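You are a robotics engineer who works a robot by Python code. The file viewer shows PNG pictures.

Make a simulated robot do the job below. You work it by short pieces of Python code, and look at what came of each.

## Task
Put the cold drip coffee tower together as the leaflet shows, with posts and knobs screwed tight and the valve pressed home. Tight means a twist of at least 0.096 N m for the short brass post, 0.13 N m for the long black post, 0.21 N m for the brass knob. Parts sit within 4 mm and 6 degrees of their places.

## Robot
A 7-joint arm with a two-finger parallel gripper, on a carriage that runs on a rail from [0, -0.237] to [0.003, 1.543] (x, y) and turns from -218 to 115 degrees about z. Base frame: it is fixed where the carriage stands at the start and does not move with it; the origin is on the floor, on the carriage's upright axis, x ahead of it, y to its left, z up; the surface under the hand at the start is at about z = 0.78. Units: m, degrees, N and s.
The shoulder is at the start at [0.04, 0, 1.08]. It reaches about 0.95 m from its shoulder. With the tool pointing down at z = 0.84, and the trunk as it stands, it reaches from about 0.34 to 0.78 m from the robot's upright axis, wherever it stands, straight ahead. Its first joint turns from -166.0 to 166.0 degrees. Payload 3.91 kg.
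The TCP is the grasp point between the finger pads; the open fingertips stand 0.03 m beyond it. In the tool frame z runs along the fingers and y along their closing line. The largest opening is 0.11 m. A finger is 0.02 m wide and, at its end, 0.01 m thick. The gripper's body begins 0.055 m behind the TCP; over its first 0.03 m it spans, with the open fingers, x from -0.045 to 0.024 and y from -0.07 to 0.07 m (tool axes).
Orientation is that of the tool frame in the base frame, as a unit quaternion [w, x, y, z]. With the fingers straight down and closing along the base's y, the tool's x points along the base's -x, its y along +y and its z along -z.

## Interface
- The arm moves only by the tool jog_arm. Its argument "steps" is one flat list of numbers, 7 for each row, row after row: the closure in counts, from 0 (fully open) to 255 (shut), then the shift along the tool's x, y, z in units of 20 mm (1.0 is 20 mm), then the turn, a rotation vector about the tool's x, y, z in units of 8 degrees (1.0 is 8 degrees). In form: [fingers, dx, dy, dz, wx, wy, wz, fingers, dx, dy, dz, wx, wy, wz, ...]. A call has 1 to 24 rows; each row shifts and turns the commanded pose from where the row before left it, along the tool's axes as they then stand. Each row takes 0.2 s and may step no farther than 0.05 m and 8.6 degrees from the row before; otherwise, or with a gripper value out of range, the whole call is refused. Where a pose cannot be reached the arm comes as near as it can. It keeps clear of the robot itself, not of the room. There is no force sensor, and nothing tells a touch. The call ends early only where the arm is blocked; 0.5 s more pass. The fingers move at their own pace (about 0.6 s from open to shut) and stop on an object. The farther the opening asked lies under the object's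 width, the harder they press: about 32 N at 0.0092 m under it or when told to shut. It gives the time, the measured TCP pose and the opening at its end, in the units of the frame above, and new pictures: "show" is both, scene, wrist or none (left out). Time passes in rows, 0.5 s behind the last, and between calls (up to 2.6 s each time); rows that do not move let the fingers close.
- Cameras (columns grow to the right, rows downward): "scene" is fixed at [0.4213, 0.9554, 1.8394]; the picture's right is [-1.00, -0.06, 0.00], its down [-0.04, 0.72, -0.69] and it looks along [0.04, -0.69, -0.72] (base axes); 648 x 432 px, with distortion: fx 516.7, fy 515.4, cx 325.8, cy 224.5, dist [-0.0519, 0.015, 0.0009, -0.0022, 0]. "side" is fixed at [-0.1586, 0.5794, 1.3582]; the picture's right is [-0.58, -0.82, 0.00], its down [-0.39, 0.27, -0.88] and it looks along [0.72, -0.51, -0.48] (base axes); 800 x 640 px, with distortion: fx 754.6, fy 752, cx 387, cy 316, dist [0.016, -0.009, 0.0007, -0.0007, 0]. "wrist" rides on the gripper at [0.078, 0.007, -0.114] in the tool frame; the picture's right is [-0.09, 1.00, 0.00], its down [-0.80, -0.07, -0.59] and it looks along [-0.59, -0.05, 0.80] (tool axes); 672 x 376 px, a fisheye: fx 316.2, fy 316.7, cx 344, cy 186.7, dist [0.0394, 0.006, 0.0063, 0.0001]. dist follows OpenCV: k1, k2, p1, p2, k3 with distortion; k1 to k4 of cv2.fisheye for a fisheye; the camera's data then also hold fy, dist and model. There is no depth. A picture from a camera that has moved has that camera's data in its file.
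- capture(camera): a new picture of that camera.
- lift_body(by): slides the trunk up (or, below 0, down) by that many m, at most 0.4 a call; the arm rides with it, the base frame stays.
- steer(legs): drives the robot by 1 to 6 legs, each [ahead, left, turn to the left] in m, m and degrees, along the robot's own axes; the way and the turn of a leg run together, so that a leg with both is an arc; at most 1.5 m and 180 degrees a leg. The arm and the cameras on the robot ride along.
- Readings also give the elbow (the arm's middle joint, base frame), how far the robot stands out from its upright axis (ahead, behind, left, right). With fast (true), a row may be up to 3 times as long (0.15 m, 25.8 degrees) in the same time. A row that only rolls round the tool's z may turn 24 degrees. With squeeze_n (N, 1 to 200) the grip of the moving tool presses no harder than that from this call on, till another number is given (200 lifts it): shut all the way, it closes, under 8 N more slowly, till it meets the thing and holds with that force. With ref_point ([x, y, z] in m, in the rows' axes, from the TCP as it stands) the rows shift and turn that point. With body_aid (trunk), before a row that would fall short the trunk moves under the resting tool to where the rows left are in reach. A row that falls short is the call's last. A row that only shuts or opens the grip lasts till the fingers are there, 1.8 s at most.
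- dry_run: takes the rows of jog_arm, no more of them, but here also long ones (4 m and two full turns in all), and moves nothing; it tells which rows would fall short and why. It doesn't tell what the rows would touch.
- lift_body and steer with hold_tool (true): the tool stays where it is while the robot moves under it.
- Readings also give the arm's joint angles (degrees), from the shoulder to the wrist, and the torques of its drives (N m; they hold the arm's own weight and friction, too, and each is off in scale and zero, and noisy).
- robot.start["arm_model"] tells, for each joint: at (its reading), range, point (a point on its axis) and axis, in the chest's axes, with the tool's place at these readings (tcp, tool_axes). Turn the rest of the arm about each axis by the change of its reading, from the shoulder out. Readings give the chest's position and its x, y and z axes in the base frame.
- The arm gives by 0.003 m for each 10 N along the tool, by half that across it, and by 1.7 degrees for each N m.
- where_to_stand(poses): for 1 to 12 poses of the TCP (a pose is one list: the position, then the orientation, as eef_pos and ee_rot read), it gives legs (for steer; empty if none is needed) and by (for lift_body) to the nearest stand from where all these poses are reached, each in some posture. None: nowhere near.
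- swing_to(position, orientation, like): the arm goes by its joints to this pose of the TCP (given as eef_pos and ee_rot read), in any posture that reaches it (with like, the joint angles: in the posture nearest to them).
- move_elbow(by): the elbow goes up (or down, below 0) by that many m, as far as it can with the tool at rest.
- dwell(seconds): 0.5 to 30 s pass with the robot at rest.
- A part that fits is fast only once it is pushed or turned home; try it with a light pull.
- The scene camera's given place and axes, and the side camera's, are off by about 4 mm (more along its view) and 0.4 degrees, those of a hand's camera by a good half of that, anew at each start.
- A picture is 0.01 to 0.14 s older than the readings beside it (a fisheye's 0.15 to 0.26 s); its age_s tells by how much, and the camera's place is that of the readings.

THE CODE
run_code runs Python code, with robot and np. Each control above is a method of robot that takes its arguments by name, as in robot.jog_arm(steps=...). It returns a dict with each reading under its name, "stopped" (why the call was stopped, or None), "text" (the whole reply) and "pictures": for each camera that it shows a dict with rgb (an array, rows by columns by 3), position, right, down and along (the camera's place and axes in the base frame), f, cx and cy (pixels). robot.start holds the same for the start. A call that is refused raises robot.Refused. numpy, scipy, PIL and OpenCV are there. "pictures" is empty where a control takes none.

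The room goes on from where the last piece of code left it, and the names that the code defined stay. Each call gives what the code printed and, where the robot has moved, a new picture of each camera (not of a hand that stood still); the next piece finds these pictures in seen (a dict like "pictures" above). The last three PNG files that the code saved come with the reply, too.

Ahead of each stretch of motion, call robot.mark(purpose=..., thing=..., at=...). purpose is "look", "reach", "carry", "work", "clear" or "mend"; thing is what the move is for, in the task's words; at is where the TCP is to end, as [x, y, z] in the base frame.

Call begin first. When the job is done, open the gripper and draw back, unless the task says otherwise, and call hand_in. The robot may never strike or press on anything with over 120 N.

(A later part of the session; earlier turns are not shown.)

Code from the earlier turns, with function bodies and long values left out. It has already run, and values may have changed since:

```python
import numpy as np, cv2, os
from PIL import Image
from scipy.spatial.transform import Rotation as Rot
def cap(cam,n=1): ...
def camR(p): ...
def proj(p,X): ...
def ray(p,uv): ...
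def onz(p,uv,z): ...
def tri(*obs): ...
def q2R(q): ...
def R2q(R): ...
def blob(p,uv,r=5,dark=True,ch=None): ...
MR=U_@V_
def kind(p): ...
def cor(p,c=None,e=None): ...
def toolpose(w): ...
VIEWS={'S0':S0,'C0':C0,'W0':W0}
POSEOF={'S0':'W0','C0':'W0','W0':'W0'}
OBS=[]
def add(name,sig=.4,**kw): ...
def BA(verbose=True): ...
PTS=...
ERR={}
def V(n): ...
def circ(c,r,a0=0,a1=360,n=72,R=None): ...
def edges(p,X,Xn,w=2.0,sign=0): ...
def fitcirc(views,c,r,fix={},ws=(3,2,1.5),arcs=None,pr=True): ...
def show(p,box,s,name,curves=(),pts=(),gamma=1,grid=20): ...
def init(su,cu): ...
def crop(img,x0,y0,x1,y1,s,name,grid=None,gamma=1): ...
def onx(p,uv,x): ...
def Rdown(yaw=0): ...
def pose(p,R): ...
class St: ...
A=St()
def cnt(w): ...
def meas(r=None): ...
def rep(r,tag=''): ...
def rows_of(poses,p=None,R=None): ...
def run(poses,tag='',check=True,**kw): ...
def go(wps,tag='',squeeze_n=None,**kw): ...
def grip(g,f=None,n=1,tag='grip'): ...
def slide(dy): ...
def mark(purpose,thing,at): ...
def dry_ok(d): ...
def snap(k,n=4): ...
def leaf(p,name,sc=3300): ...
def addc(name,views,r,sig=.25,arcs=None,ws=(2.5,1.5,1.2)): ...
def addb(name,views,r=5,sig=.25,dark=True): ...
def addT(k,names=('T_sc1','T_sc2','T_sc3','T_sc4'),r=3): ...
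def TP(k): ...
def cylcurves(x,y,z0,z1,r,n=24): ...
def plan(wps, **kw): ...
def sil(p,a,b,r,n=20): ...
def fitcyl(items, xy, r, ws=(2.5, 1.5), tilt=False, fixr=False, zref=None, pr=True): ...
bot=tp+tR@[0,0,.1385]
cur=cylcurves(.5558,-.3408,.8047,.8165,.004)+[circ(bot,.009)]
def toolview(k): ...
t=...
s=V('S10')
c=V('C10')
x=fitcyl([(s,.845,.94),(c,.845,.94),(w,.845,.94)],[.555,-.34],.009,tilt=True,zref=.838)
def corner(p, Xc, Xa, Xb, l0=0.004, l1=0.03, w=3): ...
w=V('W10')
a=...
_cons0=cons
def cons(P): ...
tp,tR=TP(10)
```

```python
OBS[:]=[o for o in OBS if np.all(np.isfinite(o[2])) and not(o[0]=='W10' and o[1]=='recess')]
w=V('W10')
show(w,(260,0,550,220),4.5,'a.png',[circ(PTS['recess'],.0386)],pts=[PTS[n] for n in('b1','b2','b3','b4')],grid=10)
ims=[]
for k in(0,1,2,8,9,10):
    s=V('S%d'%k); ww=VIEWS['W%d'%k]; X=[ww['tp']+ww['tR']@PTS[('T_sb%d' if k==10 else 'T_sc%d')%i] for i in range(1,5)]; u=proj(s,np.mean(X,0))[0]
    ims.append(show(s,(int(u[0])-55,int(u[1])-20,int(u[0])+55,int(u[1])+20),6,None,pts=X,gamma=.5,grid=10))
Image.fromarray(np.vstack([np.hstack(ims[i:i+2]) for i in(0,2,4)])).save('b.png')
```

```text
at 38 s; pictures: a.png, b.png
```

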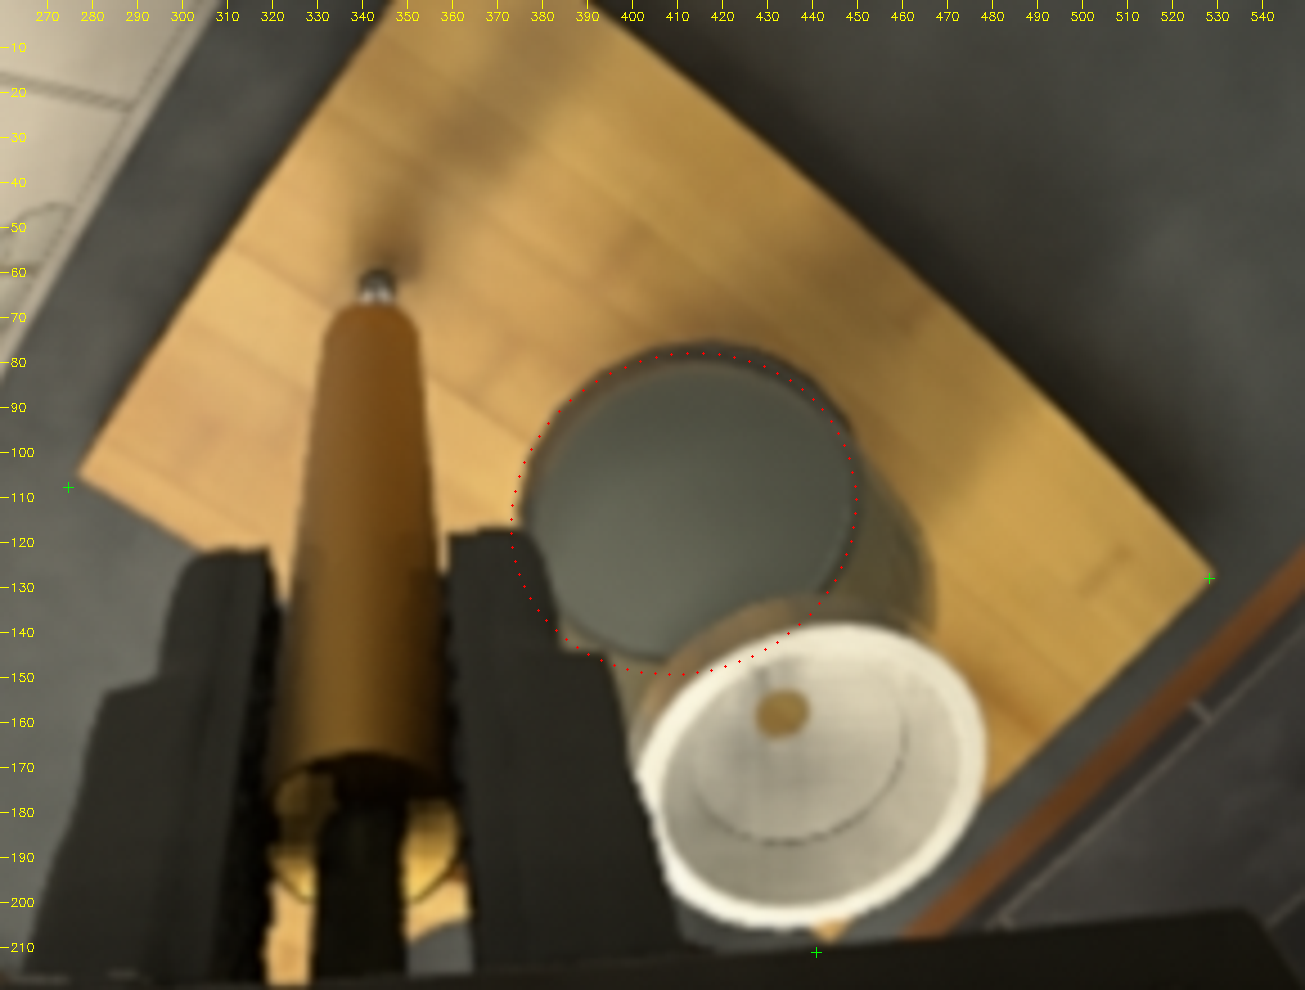

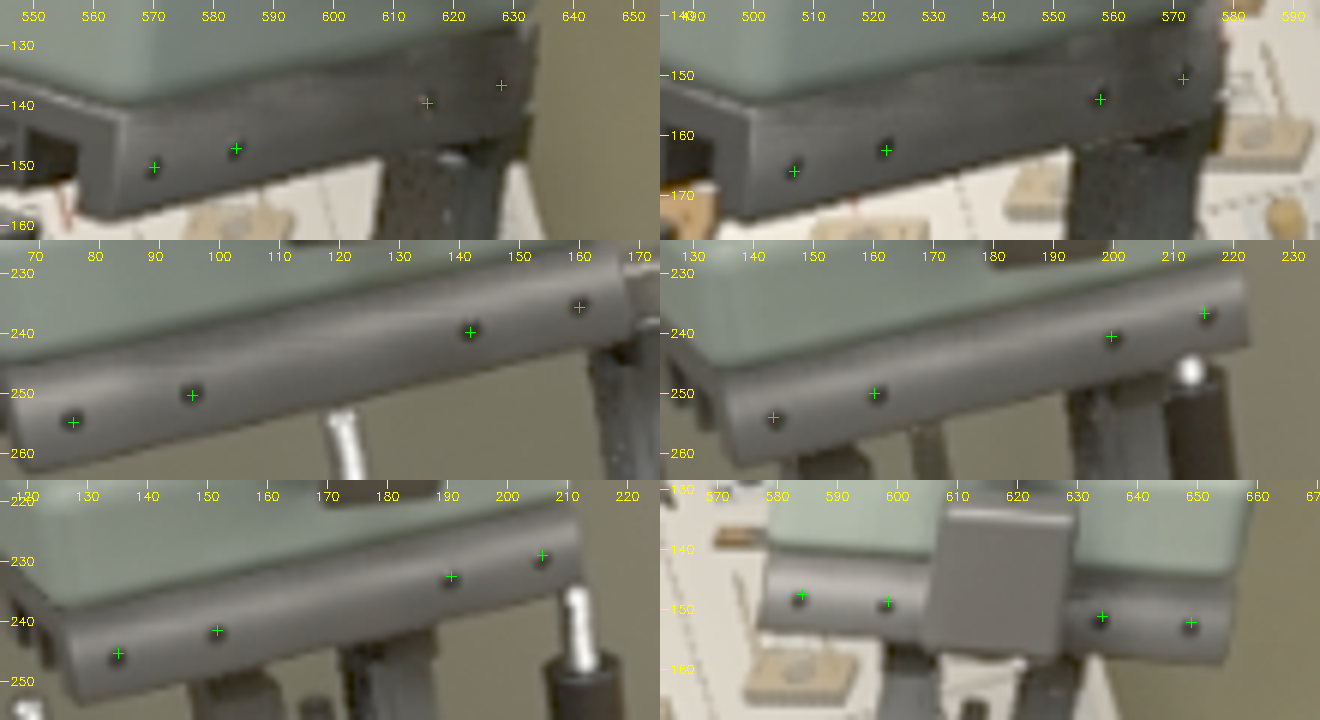

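```python
def blob(p,uv,r=5,dark=True,ch=None):
    img=p['rgb'].astype(float); g=img.mean(2) if ch is None else img[...,ch]
    u,v=uv
    for it in range(4):
        x0=int(round(u))-r-1; y0=int(round(v))-r-1
        a=g[y0:y0+2*r+3,x0:x0+2*r+3]; Y,X=np.mgrid[y0:y0+2*r+3,x0:x0+2*r+3]
        d=np.hypot(X-u,Y-v); m=(d>r-.8)&(d<r+.8); M=np.stack([np.ones_like(d),X-u,Y-v],-1)
        bg=M@np.linalg.lstsq(M[m],a[m],rcond=None)[0]
        w=(bg-a)/bg if dark else (a-bg)/bg
        w=np.clip(w-0.25*w[d<r].max(),0,0.5*w[d<r].max())*(d<r)
        u=(w*X).sum()/w.sum(); v=(w*Y).sum()/w.sum()
    return (round(float(u),2),round(float(v),2))
D=[]
for v,w in VIEWS.items():
    if kind(w)=='wrist':
        r=w.get('r',robot.start); D.append(np.r_[w['tR'].T@(w['position']-r['eef_pos']),np.degrees(Rot.from_matrix(q2R(r['ee_rot']).T@w['tR']).as_rotvec())])
D=np.array(D); print(D.mean(0),D.std(0))
MT=D[:,:3].mean(0)
def setpose(w,usecmd=True):
    # best pose = mean of camera-derived pose, TCP reading and commanded pose; the camera is re-placed from it
    if 'raw' not in w: w['raw']=(w['position'].copy(),camR(w))
    R1=w['raw'][1].T@MR; p1=w['raw'][0]-R1@MT; r=w.get('r',robot.start)
    Ps=[p1,np.array(r['eef_pos'])]; Rs=[R1,q2R(r['ee_rot'])]
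    if usecmd and 'cmd' in w: Ps.append(w['cmd'][0]); Rs.append(w['cmd'][1])
    w['tp']=np.mean(Ps,0); w['tR']=Rot.from_matrix(np.array(Rs)).mean().as_matrix()
    w['position']=w['tp']+w['tR']@MT; w['right'],w['down'],w['along']=MR@w['tR'].T
for k in range(11):
    w=VIEWS['W%d'%k]
    if 1<=k<=6 and 'fx' not in w: w['cmd']=(w['cmd'][0]+[0,.0009,.0008],w['cmd'][1]); w['fx']=1
    setpose(w,k not in(5,)); ERR['W%d'%k]=np.zeros(6)
def snap(k,n=4,free=True):
    for pre,cam in(('W','wrist'),('S','side'),('C','scene')):
        VIEWS[pre+str(k)]=cap(cam,n); POSEOF[pre+str(k)]='W'+str(k)
    w=VIEWS['W'+str(k)]; w['cmd']=(A.p.copy(),A.R.copy()); w['r']=A.r; setpose(w,free)
    return V('W'+str(k)),V('S'+str(k)),V('C'+str(k))
OBS[:]=[o for o in OBS if not(o[1].startswith('T_s') and o[0] in('S1','S2','S8','S9','S10'))]
for k in(1,2,8,9): addT(k)
addT(10,['T_sb%d'%i for i in range(1,5)])
w=V('W10'); u=corner(w,PTS['b1'],PTS['b2'],PTS['b4'],l1=.018,w=5); print(u); add('b1',.4,W10=u)
addc('recess',['W10'],.0386,.5,ws=(4,2,1.5),arcs={'W10':(210,390)})
SD=BA(); print(PTS['recess'],PTS['b1'],PTS['b2'],PTS['b3'],PTS['b4']); tp,tR=TP(10); print(tp,A.p,np.degrees(Rot.from_matrix(tR@A.R.T).as_rotvec()))
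w=V('W10'); zb=PTS['b1'][2]
x=fitcirc([w],[.5558,-.3405,zb],.004,fix={'z':zb,'r':.004},arcs=[(240,380)],ws=(2,1.5,1))
print('stud in tool',tR.T@(x[:3]-tp))
t=toolview(10); fitcirc([t],[.0026,0,-.1385],.009,fix={'z':-.1385,'r':.0089},arcs=[(110,250)],ws=(2,1.5))
t=toolview(9); fitcirc([t],[.0,0,-.1385],.009,fix={'z':-.1385,'r':.0089},arcs=[(110,250)],ws=(2,1.5))
show(w,(320,45,365,85),20,'a.png',[circ(x[:3],.004),circ(x[:3]+[0,0,.011],.004)],grid=10,gamma=.8);
```

```text
[ 0.0771  0.0067 -0.1137 -0.002   0.1013 -0.0185] [0.0009 0.0006 0.0005 0.1046 0.077  0.0698]
T_sc1 [-0.34 -0.91]
T_sc2 [-0.58 -0.75]
T_sc3 [-0.41 -0.64]
T_sc4 [-0.24 -1.  ]
T_sc1 [-0.23 -0.13]
T_sc2 [-0.16 -0.12]
T_sc3 [-0.18  0.03]
T_sc4 [-0.01 -0.03]
T_sc1 [0.09 0.69]
T_sc2 [0.27 0.54]
T_sc3 [0.16 0.53]
T_sc4 [0.36 0.68]
T_sc1 [-0.21  0.49]
T_sc2 [-0.13  0.36]
T_sc3 [-0.21  0.55]
T_sc4 [-0.05  0.62]
T_sb1 [-0.38  0.99]
T_sb2 [-0.49  0.87]
T_sb3 [-0.59  0.96]
T_sb4 [-0.57  1.07]
[276.5627 105.0034]
recess W10 [ 0.4699 -0.3415  0.8047  0.0389] n 71 med 0.15
cost 133.5205782514907 249
side [-0.6281 -0.2755  5.7608] [ 0.1314 -0.0899  0.0945] sd [1.1218 1.3047 0.7627] [0.073  0.0594 0.0383]
scene [ 1.1312 -0.2045 -4.5406] [-0.2342 -0.2907 -0.2265] sd [2.7435 2.5564 2.1354] [0.1023 0.1093 0.1111]
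wrist [1.7362 0.6865 2.983 ] [ 0.4252  0.0212 -0.1049] sd [0.1434 0.4146 0.7001] [0.0833 0.056  0.0488]
W0 [-0.181  -0.3067 -0.1732] [0.004  0.0426 0.0214]
W1 [-0.1701  1.2075  0.7793] [ 0.1226 -0.0369  0.0817]
W2 [-0.1635  0.02    0.1119] [-0.0509  0.03    0.017 ]
W3 [ 0.9228 -0.0259  0.1427] [-0.0176 -0.014   0.0702]
W4 [ 0.0305 -0.3628  1.3672] [ 0.1592 -0.0358 -0.0091]
W5 [ 0. -0.  0.] [ 0.  0. -0.]
W6 [ 0.2528 -0.2068  0.0386] [-0.0007 -0.004  -0.0167]
W7 [ 0.1275 -0.1088 -0.5531] [-0.0682 -0.0057 -0.112 ]
W8 [-0.6449 -0.1328 -0.273 ] [-0.0272  0.0262 -0.0573]
W9 [-0.0731  0.1024 -0.2773] [-0.0011 -0.0074 -0.002 ]
W10 [ 0.0669  0.3107 -0.4624] [ 0.0358 -0.0551 -0.0022]
[]
[ 0.4708 -0.3405  0.8049] [ 0.5855 -0.2715  0.8044] [ 0.5858 -0.4146  0.8044] [ 0.3553 -0.4099  0.8045] [ 0.3564 -0.2672  0.8044]
[ 0.5557 -0.3405  0.9762] [ 0.5562 -0.3408  0.977 ] [-0.0445 -0.0868 -0.0731]
[ 0.5549 -0.3413  0.8044  0.004 ] n 72 med 0.09
stud in tool [-0.0002  0.0012  0.1719]
[ 0.0027 -0.0001 -0.1385  0.0089] n 72 med 0.11
[-0.0001 -0.0003 -0.1385  0.0089] n 72 med 0.05
at 38 s; pictures: a.png
```

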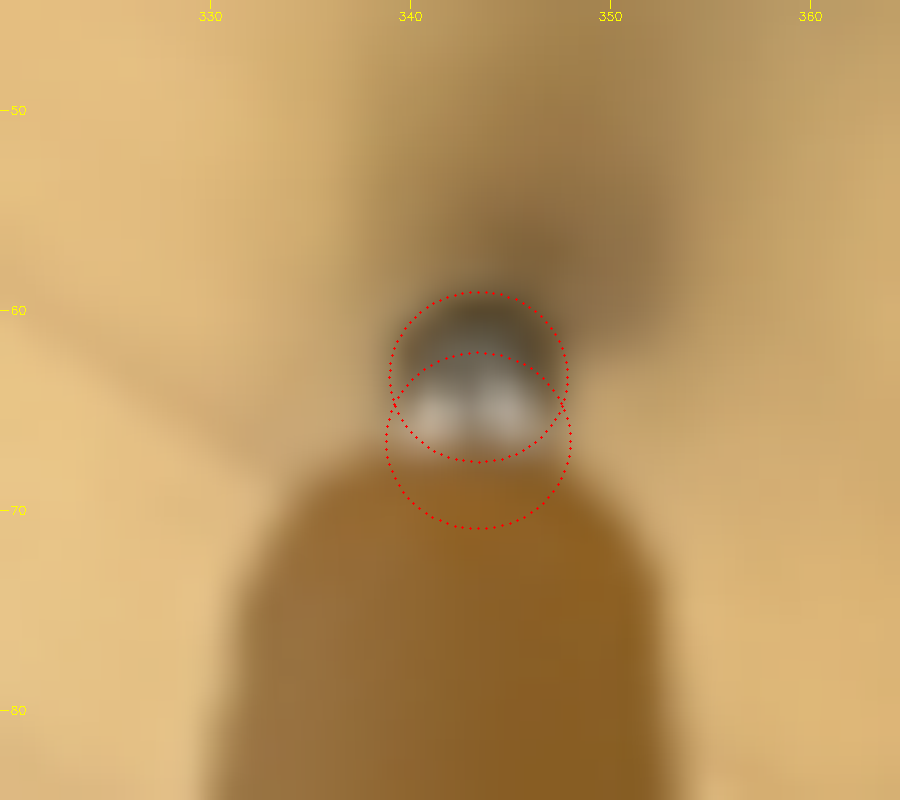

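```python
def held(foot_t,dir_t):
    d=np.array(dir_t,float); d/=np.linalg.norm(d); ax=np.cross(d,[0,0,1]); T=Rot.from_rotvec(ax/(np.linalg.norm(ax)+1e-12)*np.arcsin(np.linalg.norm(ax))).as_matrix()
    def f(foot,yaw):
        R=Rdown(yaw)@T; return np.array(foot,float)-R@np.array(foot_t,float),R
    return f
H=held([-.0027,0,.1385],[-.0027,0,.15])
sf=np.array([.5557,-.3419])
go([H([*sf,.826],130),H([*sf,.8135],130)],'onto stud',v=.005,wv=2,blend=.003)
w,s,c=snap(11,6,False)
a=np.hstack([show(V('S%d'%k),(575,250,625,300),12,None,[circ([.5552,-.3416,.8044],.009)],grid=10,gamma=.8) for k in(10,11)]); Image.fromarray(a).save('a.png')
t=toolview(11); fitcirc([t],[.0026,0,-.1385],.009,fix={'z':-.1385,'r':.0089},arcs=[(110,250)],ws=(2,1.5)); print(VIEWS['W11']['tp'],A.p)
```

```text
onto stud[6] t 39.9 pos [ 0.555  -0.3415  0.9499] err mm [-0.8  0.6 -2.1] rot [ 0.04  0.13 -0.16] w 0.0177 stop None
   q [59.1, 59.3, 40.5, 62.2, -37.0, 69.3, -151.1] tau [0.52, -29.84, 5.41, -9.77, 0.13, 0.0, -0.01]
[ 0.0025  0.0001 -0.1385  0.0089] n 72 med 0.15
[ 0.5553 -0.342   0.9505] [ 0.5558 -0.3421  0.952 ]
at 40 s; pictures: scene, wrist, side, a.png
```

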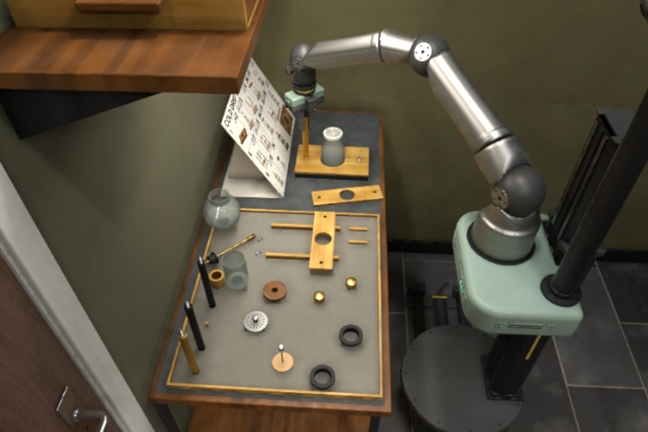

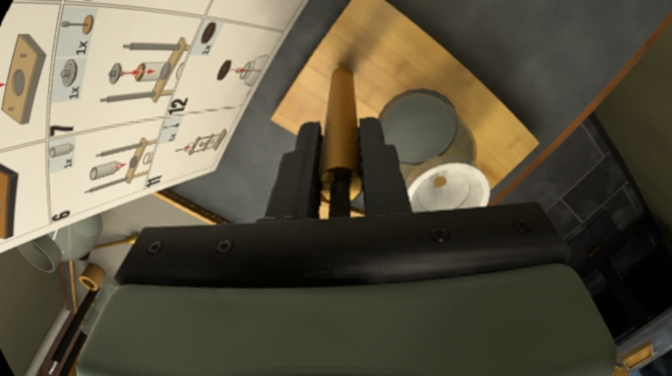

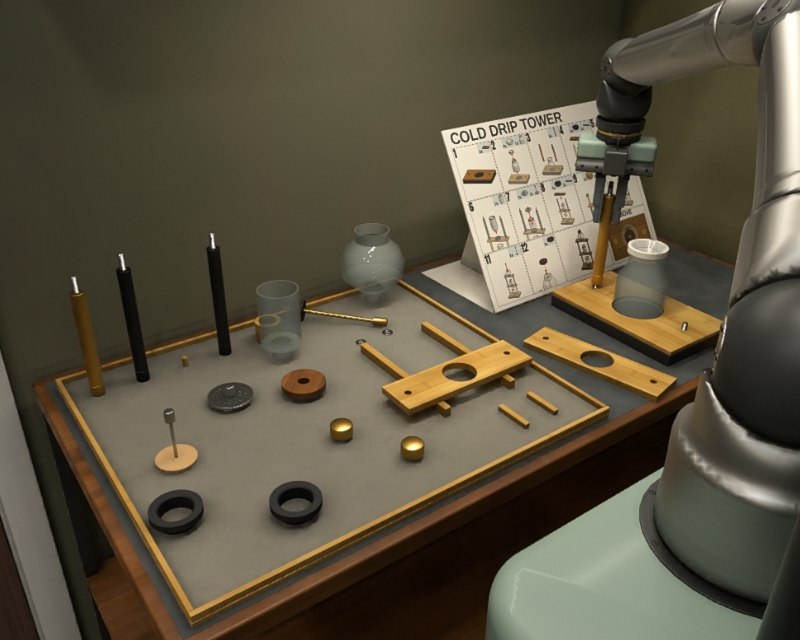

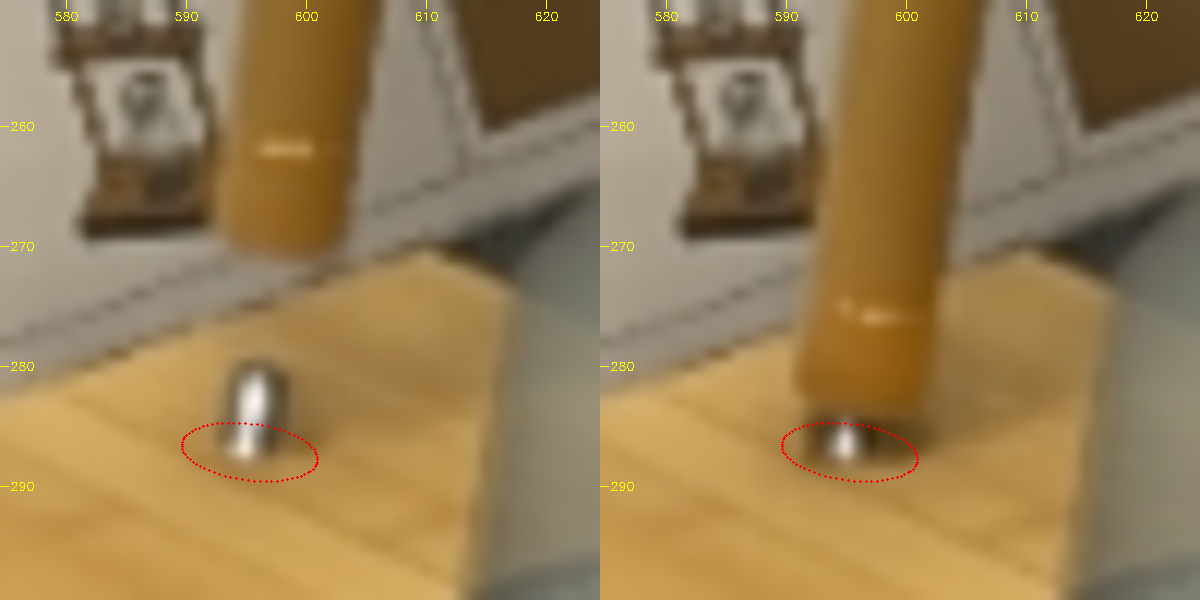

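```python
def footgap(k,xy,z0,guess,arc=None):
    s=V('S%d'%k); d=s['position'][:2]-np.array(xy); a=np.degrees(np.arctan2(d[1],d[0]))
    x=fitcirc([s],[xy[0],xy[1],guess],.009,fix={'x':xy[0],'y':xy[1],'r':.009},arcs=[(a-50,a+50)],ws=(2,1.5),pr=False); return round((x[2]-z0)*1e3,1)
go([H([*sf,.8095],130)],'meet thread',v=.002,wv=2)
w,s,c=snap(12,6,False)
a=np.hstack([show(V('S%d'%k),(575,250,625,300),12,None,[circ([.5552,-.3416,.8044],.009)],grid=10,gamma=.8) for k in(11,12)]); Image.fromarray(a).save('a.png')
print(VIEWS['W12']['tp'],A.p,[footgap(k,(.5552,-.3416),.8044,g) for k,g in((11,.814),(12,.811))])
```

```text
meet thread[3] t 40.7 pos [ 0.5564 -0.3412  0.9482] err mm [0.6 0.9 0.2] rot [-0.01  0.02 -0.16] w 0.0177 stop None
   q [59.1, 59.4, 40.5, 62.4, -37.1, 69.0, -151.0] tau [0.85, -28.39, 5.33, -10.43, 0.07, -0.06, -0.04]
[ 0.5564 -0.3416  0.9484] [ 0.5558 -0.3421  0.948 ] [np.float64(9.1), np.float64(6.5)]
at 41 s; pictures: scene, wrist, side, a.png
```

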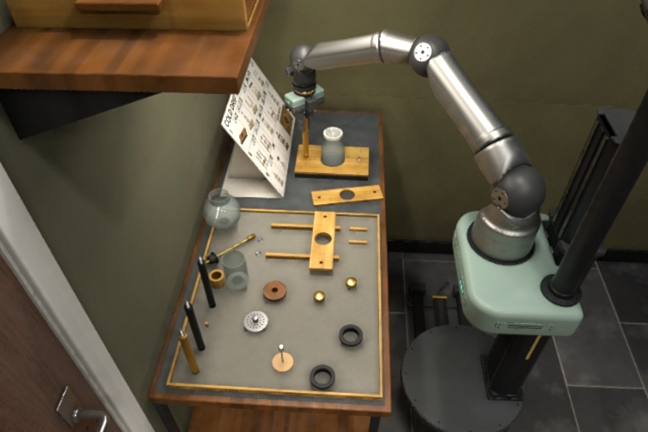

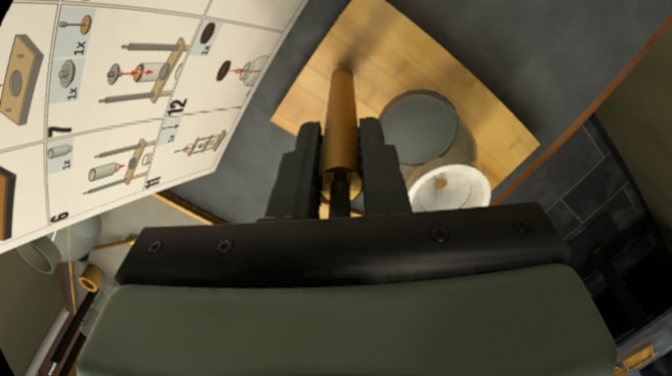

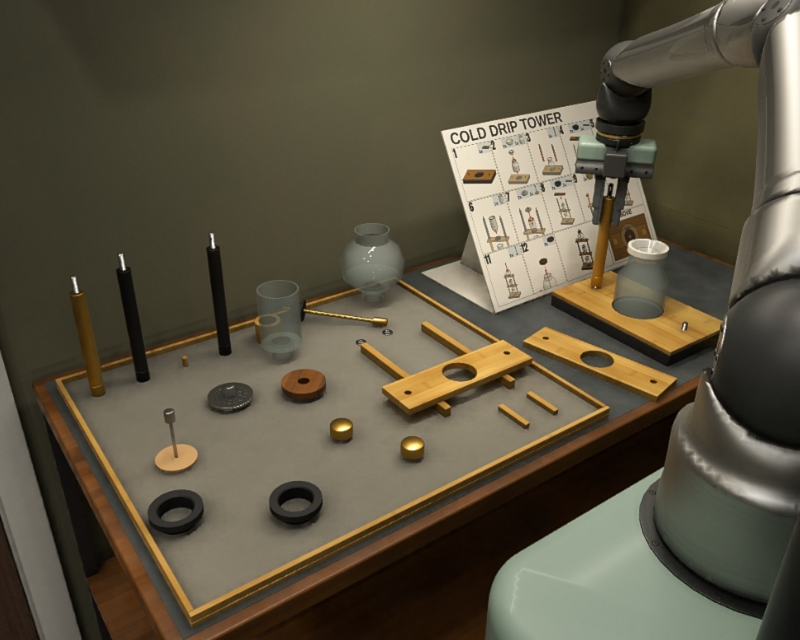

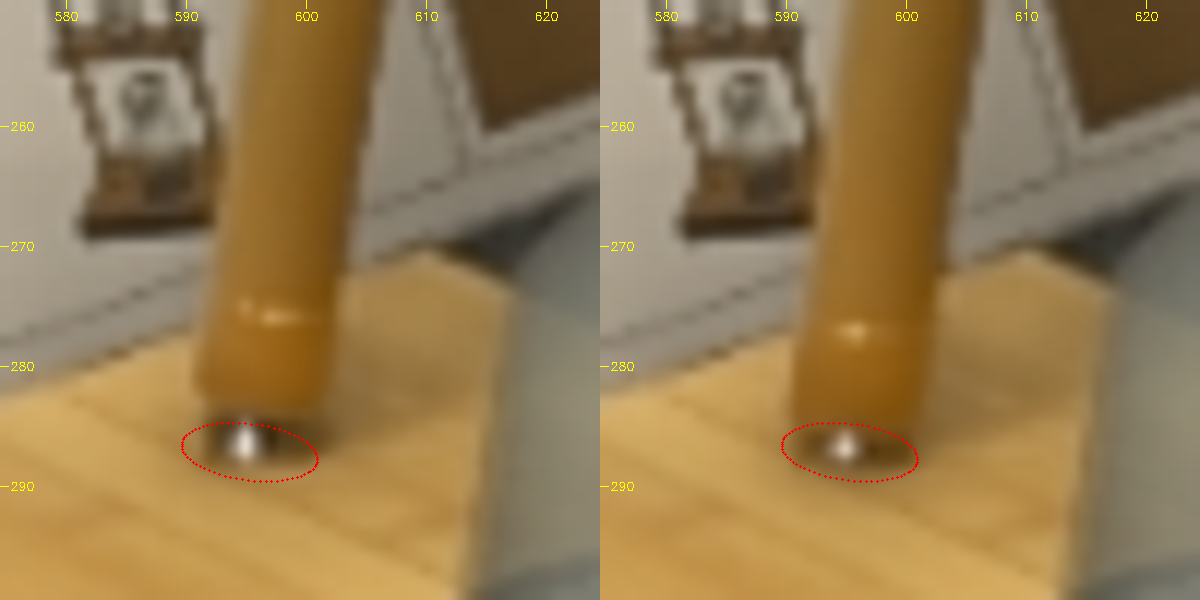

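```python
def stroke(H,xy,z0,z1,y0,y1,step,g=None):
    n=int(np.ceil(abs(y1-y0)/step)); g=A.g if g is None else g
    return [(*H([xy[0],xy[1],z0+(z1-z0)*(i+1)/n],y0+(y1-y0)*(i+1)/n),g) for i in range(n)]
mark('work','short brass post',[.5557,-.3419,.943])
ps=stroke(H,sf,.8095,.8082,130,-180,20)
try:
    run(ps,'screw')
except robot.Refused as e:
    print('refused',e)
    run(stroke(H,sf,.8095,.8082,130,-180,8.4),'screw')
w,s,c=snap(13,6,False)
a=np.hstack([show(V('S%d'%k),(575,250,625,300),12,None,[circ([.5552,-.3416,.8044],.009)],grid=10,gamma=.8) for k in(12,13)]); Image.fromarray(a).save('a.png')
print(VIEWS['W13']['tp'],A.p)
```

```text
screw[16] t 44.3 pos [ 0.5545 -0.3422  0.9456] err mm [-1.4 -0.3 -1.1] rot [-0.   -0.11  0.11] w 0.0175 stop None
   q [30.6, 55.0, -19.3, 62.0, 18.1, 64.9, 130.4] tau [-0.66, -26.72, -0.82, -11.03, 0.52, -0.12, 0.01]
[ 0.5551 -0.3421  0.947 ] [ 0.5559 -0.3419  0.9467]
at 44 s; pictures: scene, wrist, side, a.png
```

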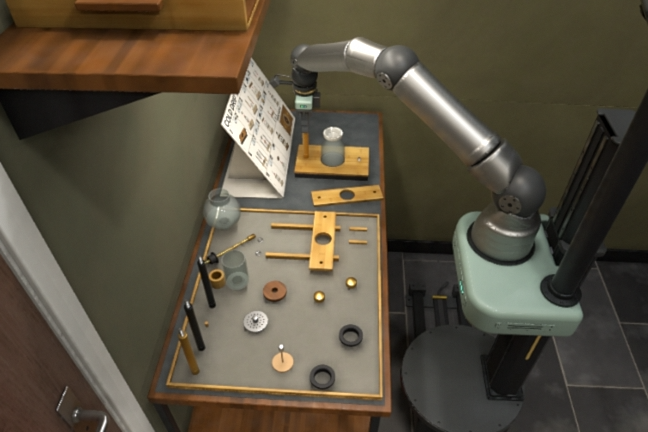

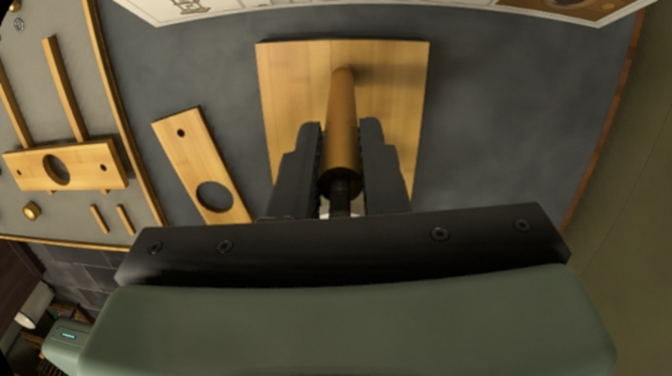

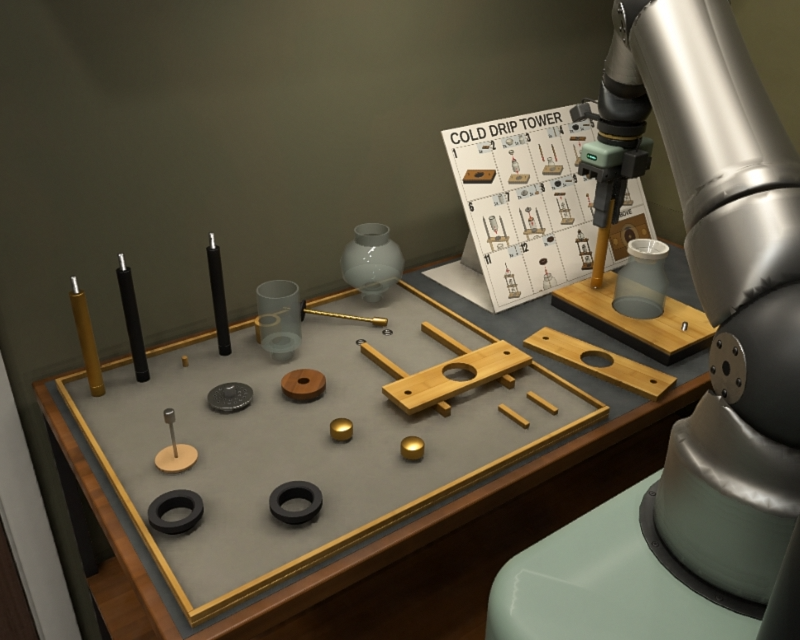

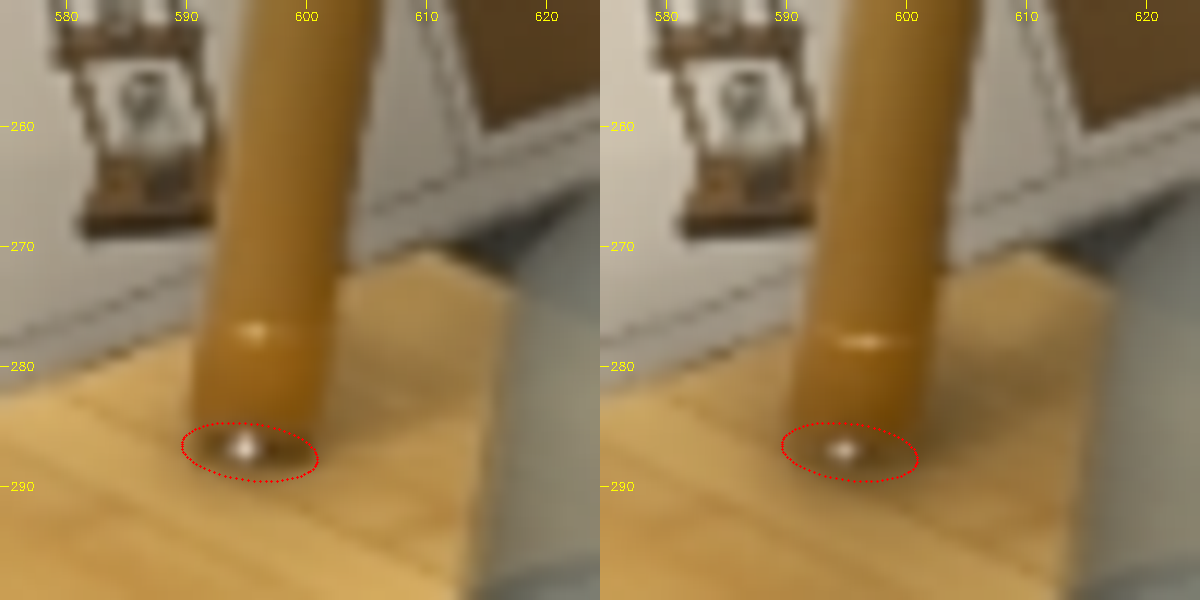

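```python
def HV(zoff):
    return lambda foot,yaw:(np.array([foot[0],foot[1],foot[2]+zoff]),Rdown(yaw))
def yaw_now():
    return A.yaw
def rewind(xy,z,y0,y1,wopen,f,step=23.5):
    # open, roll back to y1 while centring on (xy,z), close
    n=int(np.ceil(abs(y1-y0)/step)); p0=A.p.copy(); T=Rot.from_matrix(Rdown(y0).T@A.R).as_rotvec(); p1=np.array([xy[0],xy[1],z]); g=cnt(wopen)
    ps=[(A.p,A.R,g)]
    for i in range(n):
        t=(i+1)/n; ps.append((p0+(p1-p0)*t,Rdown(y0+(y1-y0)*t)@Rot.from_rotvec(T*(1-t)).as_matrix(),g))
    ps+=[(p1,Rdown(y1),g),(p1,Rdown(y1),255)]
    return run(ps,'rewind',squeeze_n=f)
def seam(k,u=596.5,v0=270,v1=284):
    g=VIEWS['S%d'%k]['rgb'].astype(float).sum(2)[v0:v1,int(u)-2:int(u)+3].mean(1); i=np.argmax(g[1:-1]-.5*(g[:-2]+g[2:]))+1
    return round(v0+i+.5*(g[i-1]-g[i+1])/(g[i-1]-2*g[i]+g[i+1]),2)
H0=HV(.1385)
rewind(sf,.8092+.1385,-180,140,.03,20)
w,s,c=snap(14,4,False)
t=toolview(14); fitcirc([t],[.0,0,-.1385],.009,fix={'z':-.1385,'r':.0089},arcs=[(110,250)],ws=(3,1.5))
print([seam(k) for k in(11,12,13,14)])
a=np.hstack([show(toolview(k),(305,50,375,225),5,None,gamma=.6,grid=10,curves=[circ([0,0,.0115],.009,n=36),circ([0,0,-.1385],.009,n=24)]) for k in(9,13,14)]); Image.fromarray(a).save('a.png')
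```

```text
rewind[17] t 48.9 pos [ 0.5551 -0.3421  0.9463] err mm [-0.6 -0.2 -1.4] rot [0.12 0.32 0.01] w 0.0175 stop None
   q [59.3, 60.9, 42.2, 60.5, -38.3, 71.4, -161.1] tau [0.62, -28.58, 5.13, -9.17, 0.16, 0.1, -0.02]
[ 0.0005 -0.0002 -0.1385  0.0089] n 72 med 0.17
[np.float64(275.81), np.float64(277.1), np.float64(277.95), np.float64(277.97)]
at 49 s; pictures: scene, wrist, side, a.png
```

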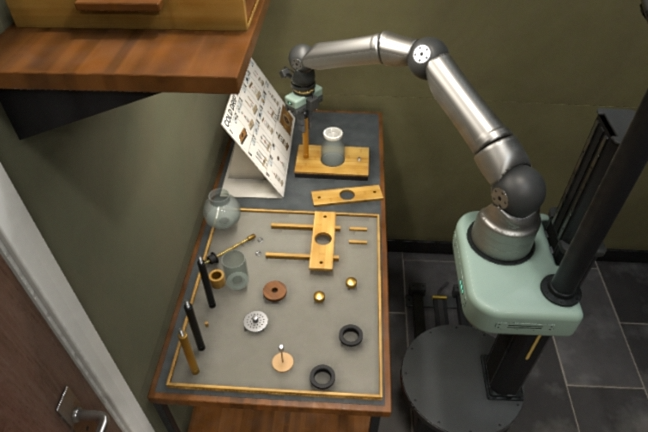

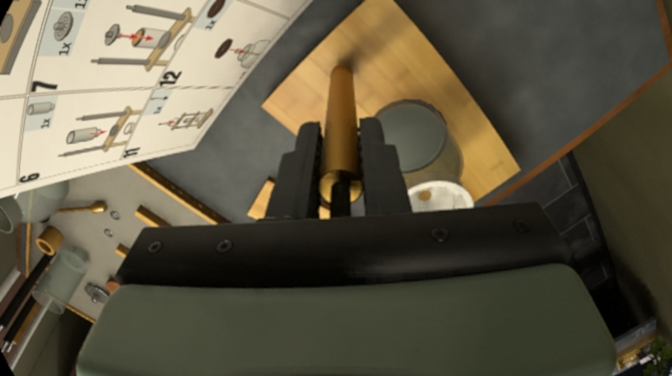

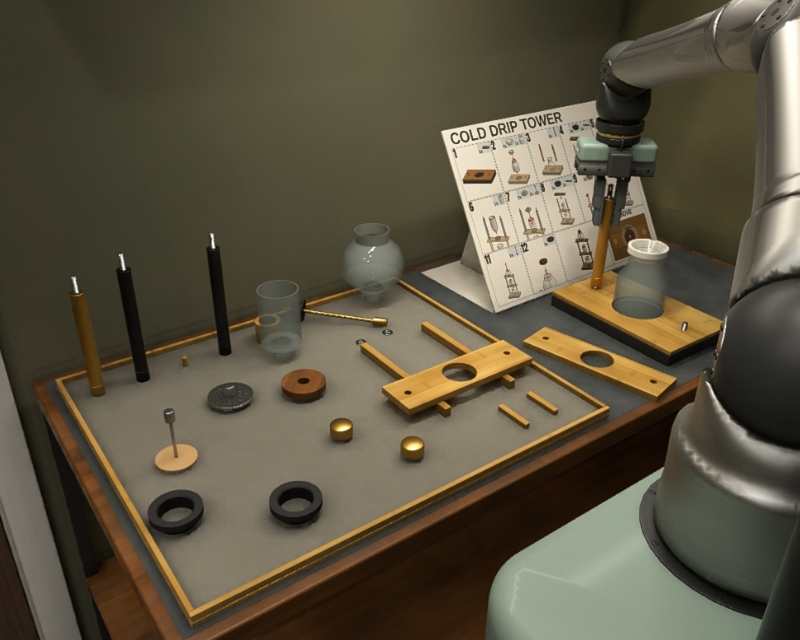

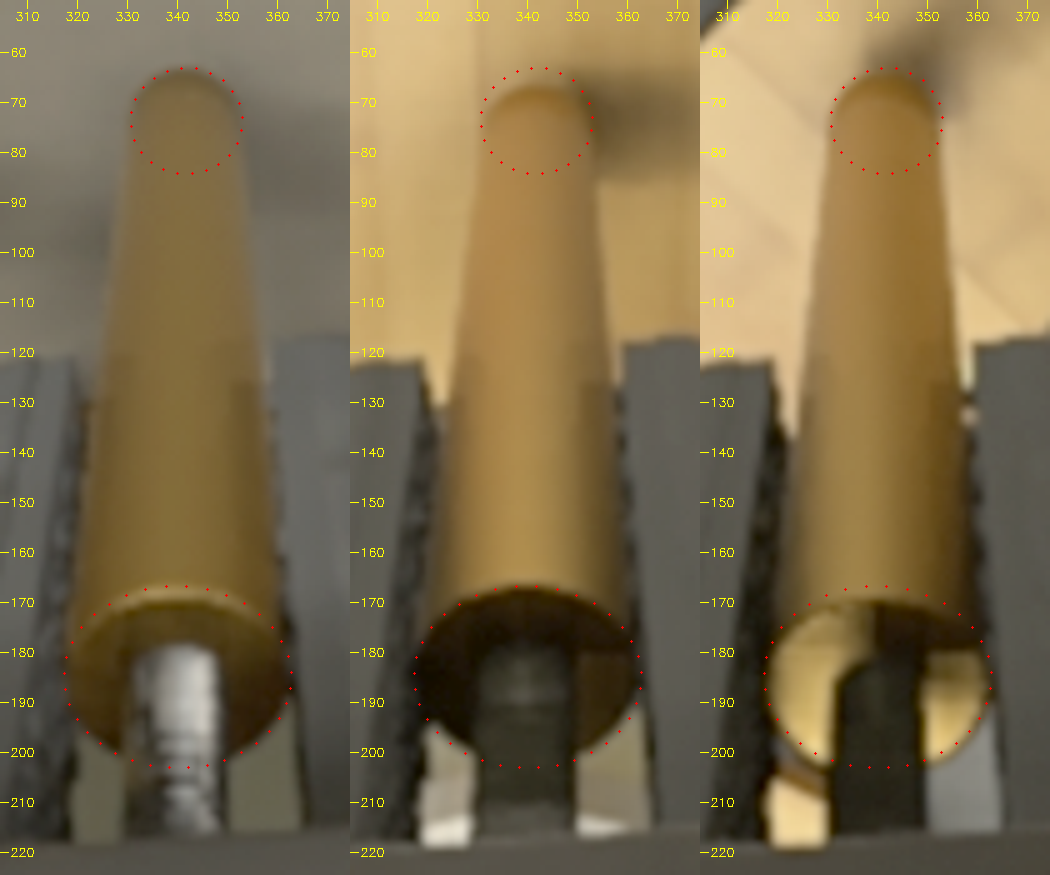

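```python
run(stroke(H0,sf,.8092,.8073,140,-205,23.2),'screw')
w,s,c=snap(15,4,False)
print(seam(15),VIEWS['W15']['tp'])
a=np.hstack([show(V('S%d'%k),(575,250,625,300),12,None,[circ([.5552,-.3416,.8044],.009)],grid=10,gamma=.8) for k in(14,15)]); Image.fromarray(a).save('a.png')
```

```text
screw[15] t 52.3 pos [ 0.5551 -0.3417  0.9459] err mm [-0.6  0.2  0.1] rot [ 0.11 -0.02  0.04] w 0.0175 stop None
   q [27.5, 56.7, -25.7, 60.9, 23.3, 67.0, 153.0] tau [0.0, -28.55, -2.07, -11.19, 0.19, 0.12, -0.03]
278.84 [ 0.556  -0.3421  0.9456]
at 52 s; pictures: scene, wrist, side, a.png
```

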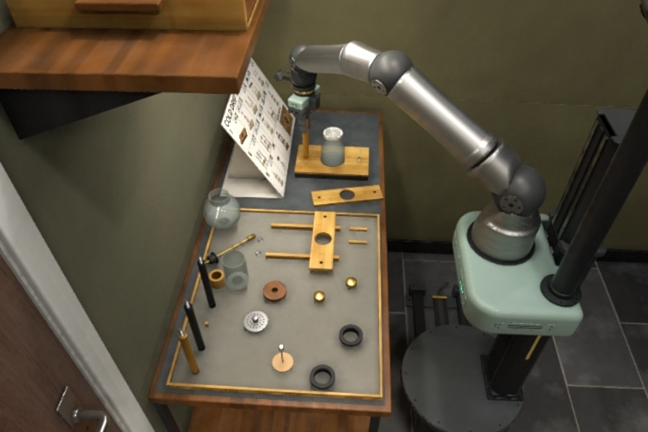

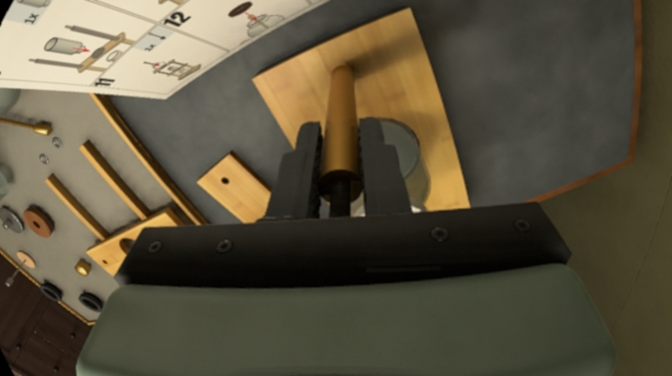

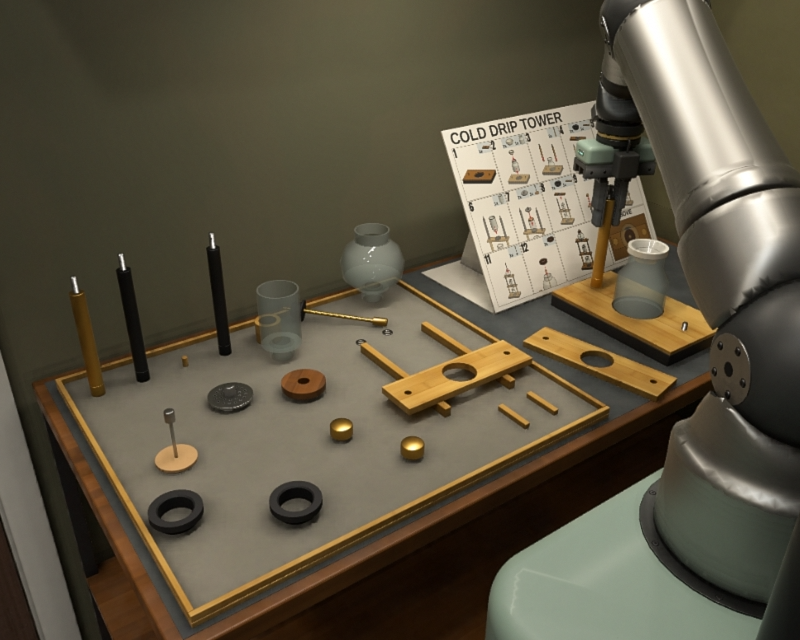

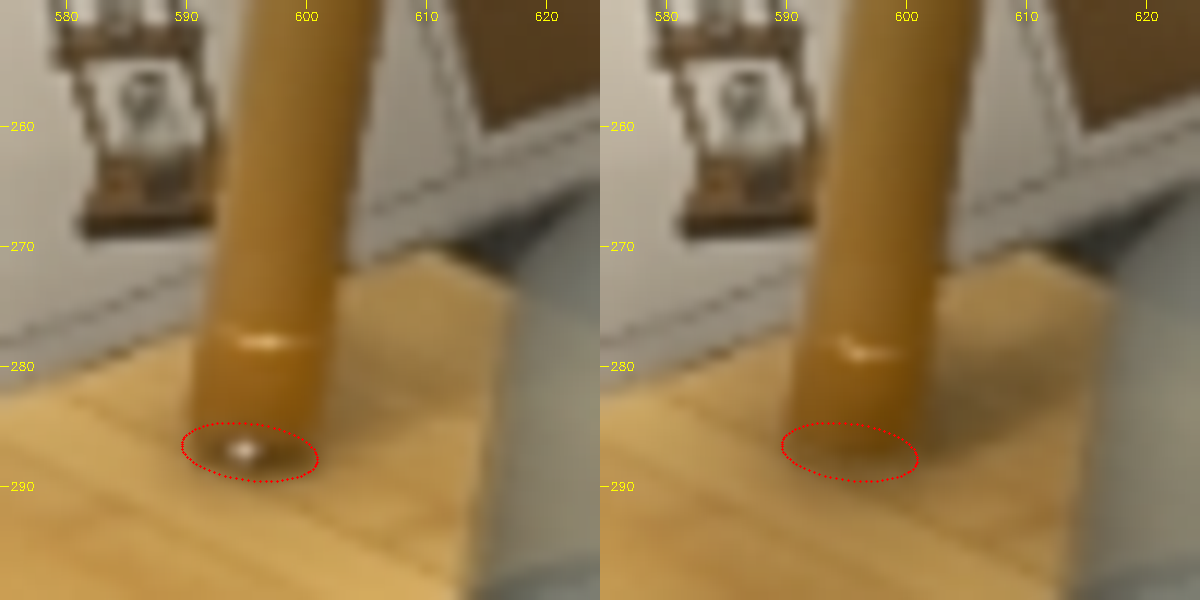

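```python
rewind(sf,.8075+.1385,-205,140,.03,13)
run(stroke(H0,sf,.8075,.8060,140,-205,23.2),'screw')
w,s,c=snap(16,4,False)
print(seam(16),VIEWS['W16']['tp'])
a=np.hstack([show(V('S%d'%k),(575,250,625,300),12,None,[circ([.5552,-.3416,.8044],.009)],grid=10,gamma=.8) for k in(15,16)]); Image.fromarray(a).save('a.png')
```

```text
rewind[18] t 57.2 pos [ 0.5548 -0.3415  0.9457] err mm [-0.9  0.4 -0.3] rot [0.   0.   0.23] w 0.0177 stop None
   q [59.7, 61.0, 42.9, 61.0, -39.0, 71.1, -161.0] tau [0.46, -28.86, 5.26, -9.1, 0.15, 0.12, 0.0]
screw[15] t 60.7 pos [ 0.5557 -0.3415  0.9443] err mm [ 0.   0.4 -0.2] rot [ 0.02  0.11 -0.18] w 0.0177 stop None
   q [27.7, 56.8, -25.4, 60.8, 22.9, 67.0, 153.5] tau [0.17, -28.93, -1.74, -11.17, 0.22, 0.08, -0.02]
279.13 [ 0.556  -0.342   0.9441]
at 61 s; pictures: scene, wrist, side, a.png
```

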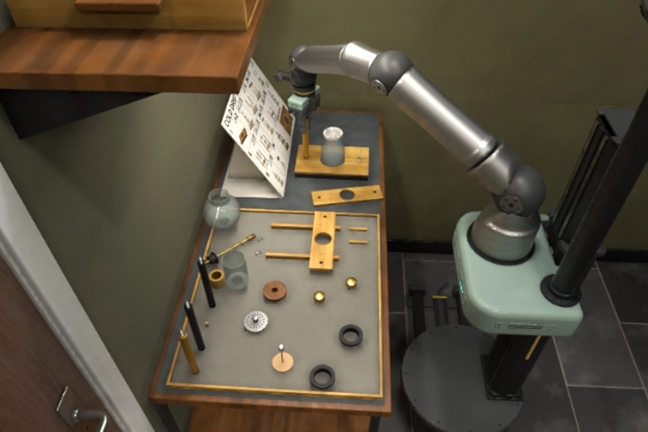

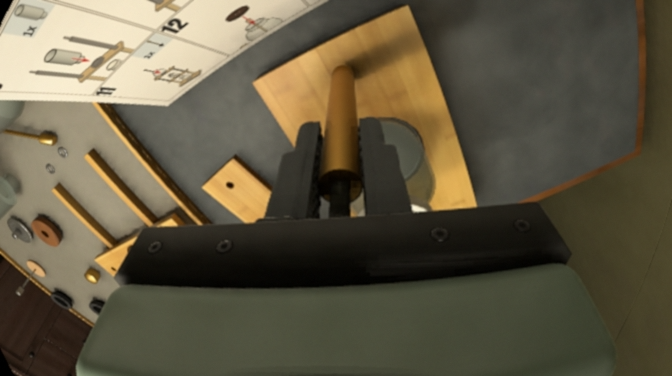

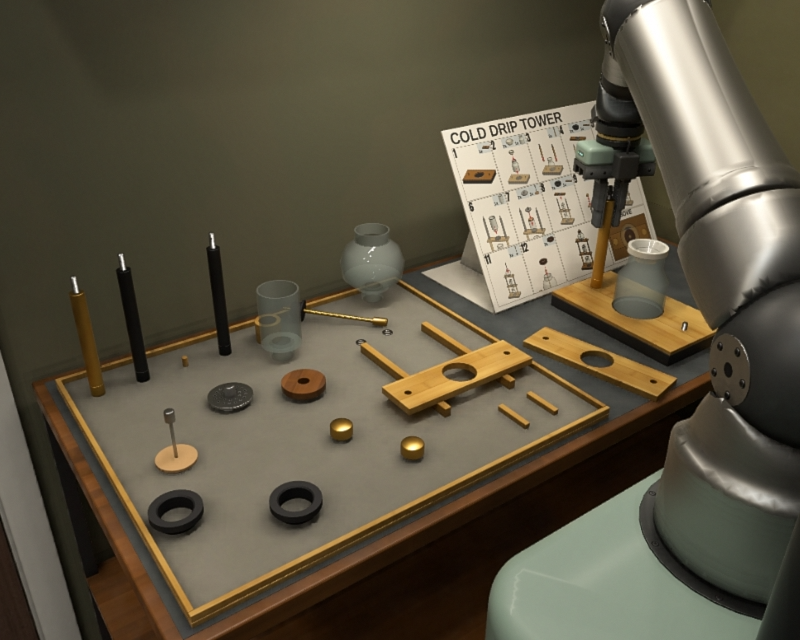

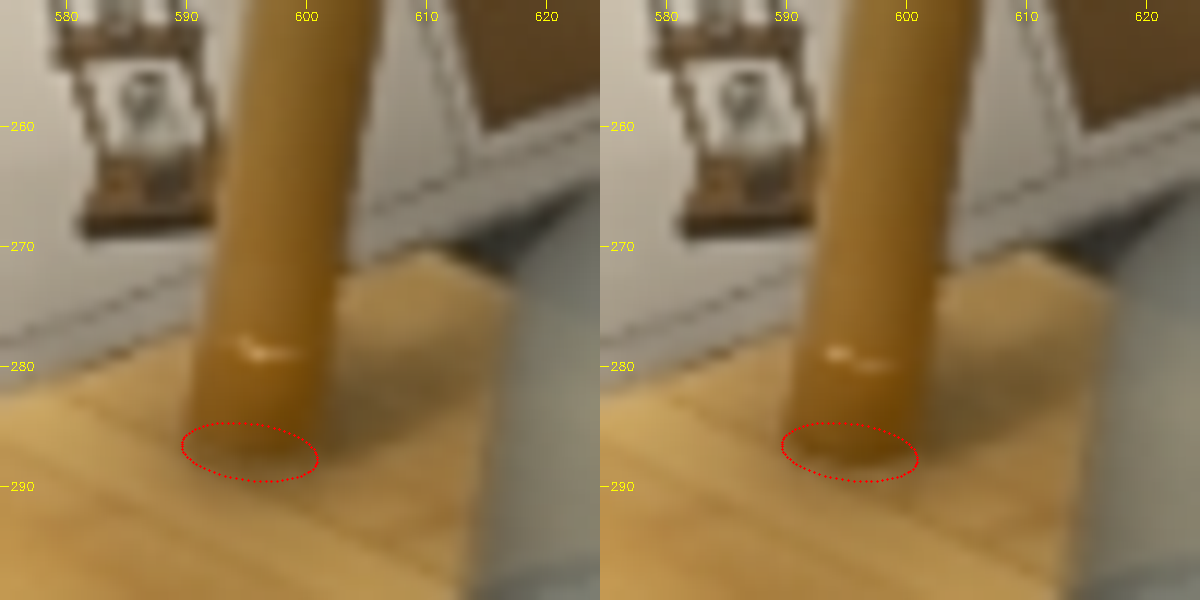

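```python
rewind(sf,.8063+.1385,-205,140,.03,13)
run(stroke(H0,sf,.8063,.8050,140,-205,23.2),'screw')
w,s,c=snap(17,4,False)
print(seam(17),VIEWS['W17']['tp'])
a=np.hstack([show(V('S%d'%k),(575,250,625,300),12,None,[circ([.5552,-.3416,.8044],.009)],grid=10,gamma=.8) for k in(16,17)]); Image.fromarray(a).save('a.png')
```

```text
rewind[18] t 65.7 pos [ 0.5551 -0.3419  0.9443] err mm [-0.6  0.  -0.5] rot [-0.07  0.15  0.12] w 0.0177 stop None
   q [59.7, 61.2, 42.8, 61.1, -39.2, 70.9, -160.8] tau [0.95, -28.33, 5.21, -9.25, 0.13, 0.14, -0.04]
screw[15] t 69.2 pos [ 0.5556 -0.3425  0.9425] err mm [-0.1 -0.6 -1. ] rot [0.   0.   0.18] w 0.0177 stop None
   q [27.7, 56.8, -25.3, 61.2, 23.1, 66.5, 153.0] tau [0.51, -29.47, -1.58, -11.46, 0.15, 0.06, -0.08]
279.91 [ 0.5563 -0.3423  0.9424]
at 69 s; pictures: scene, wrist, side, a.png
```

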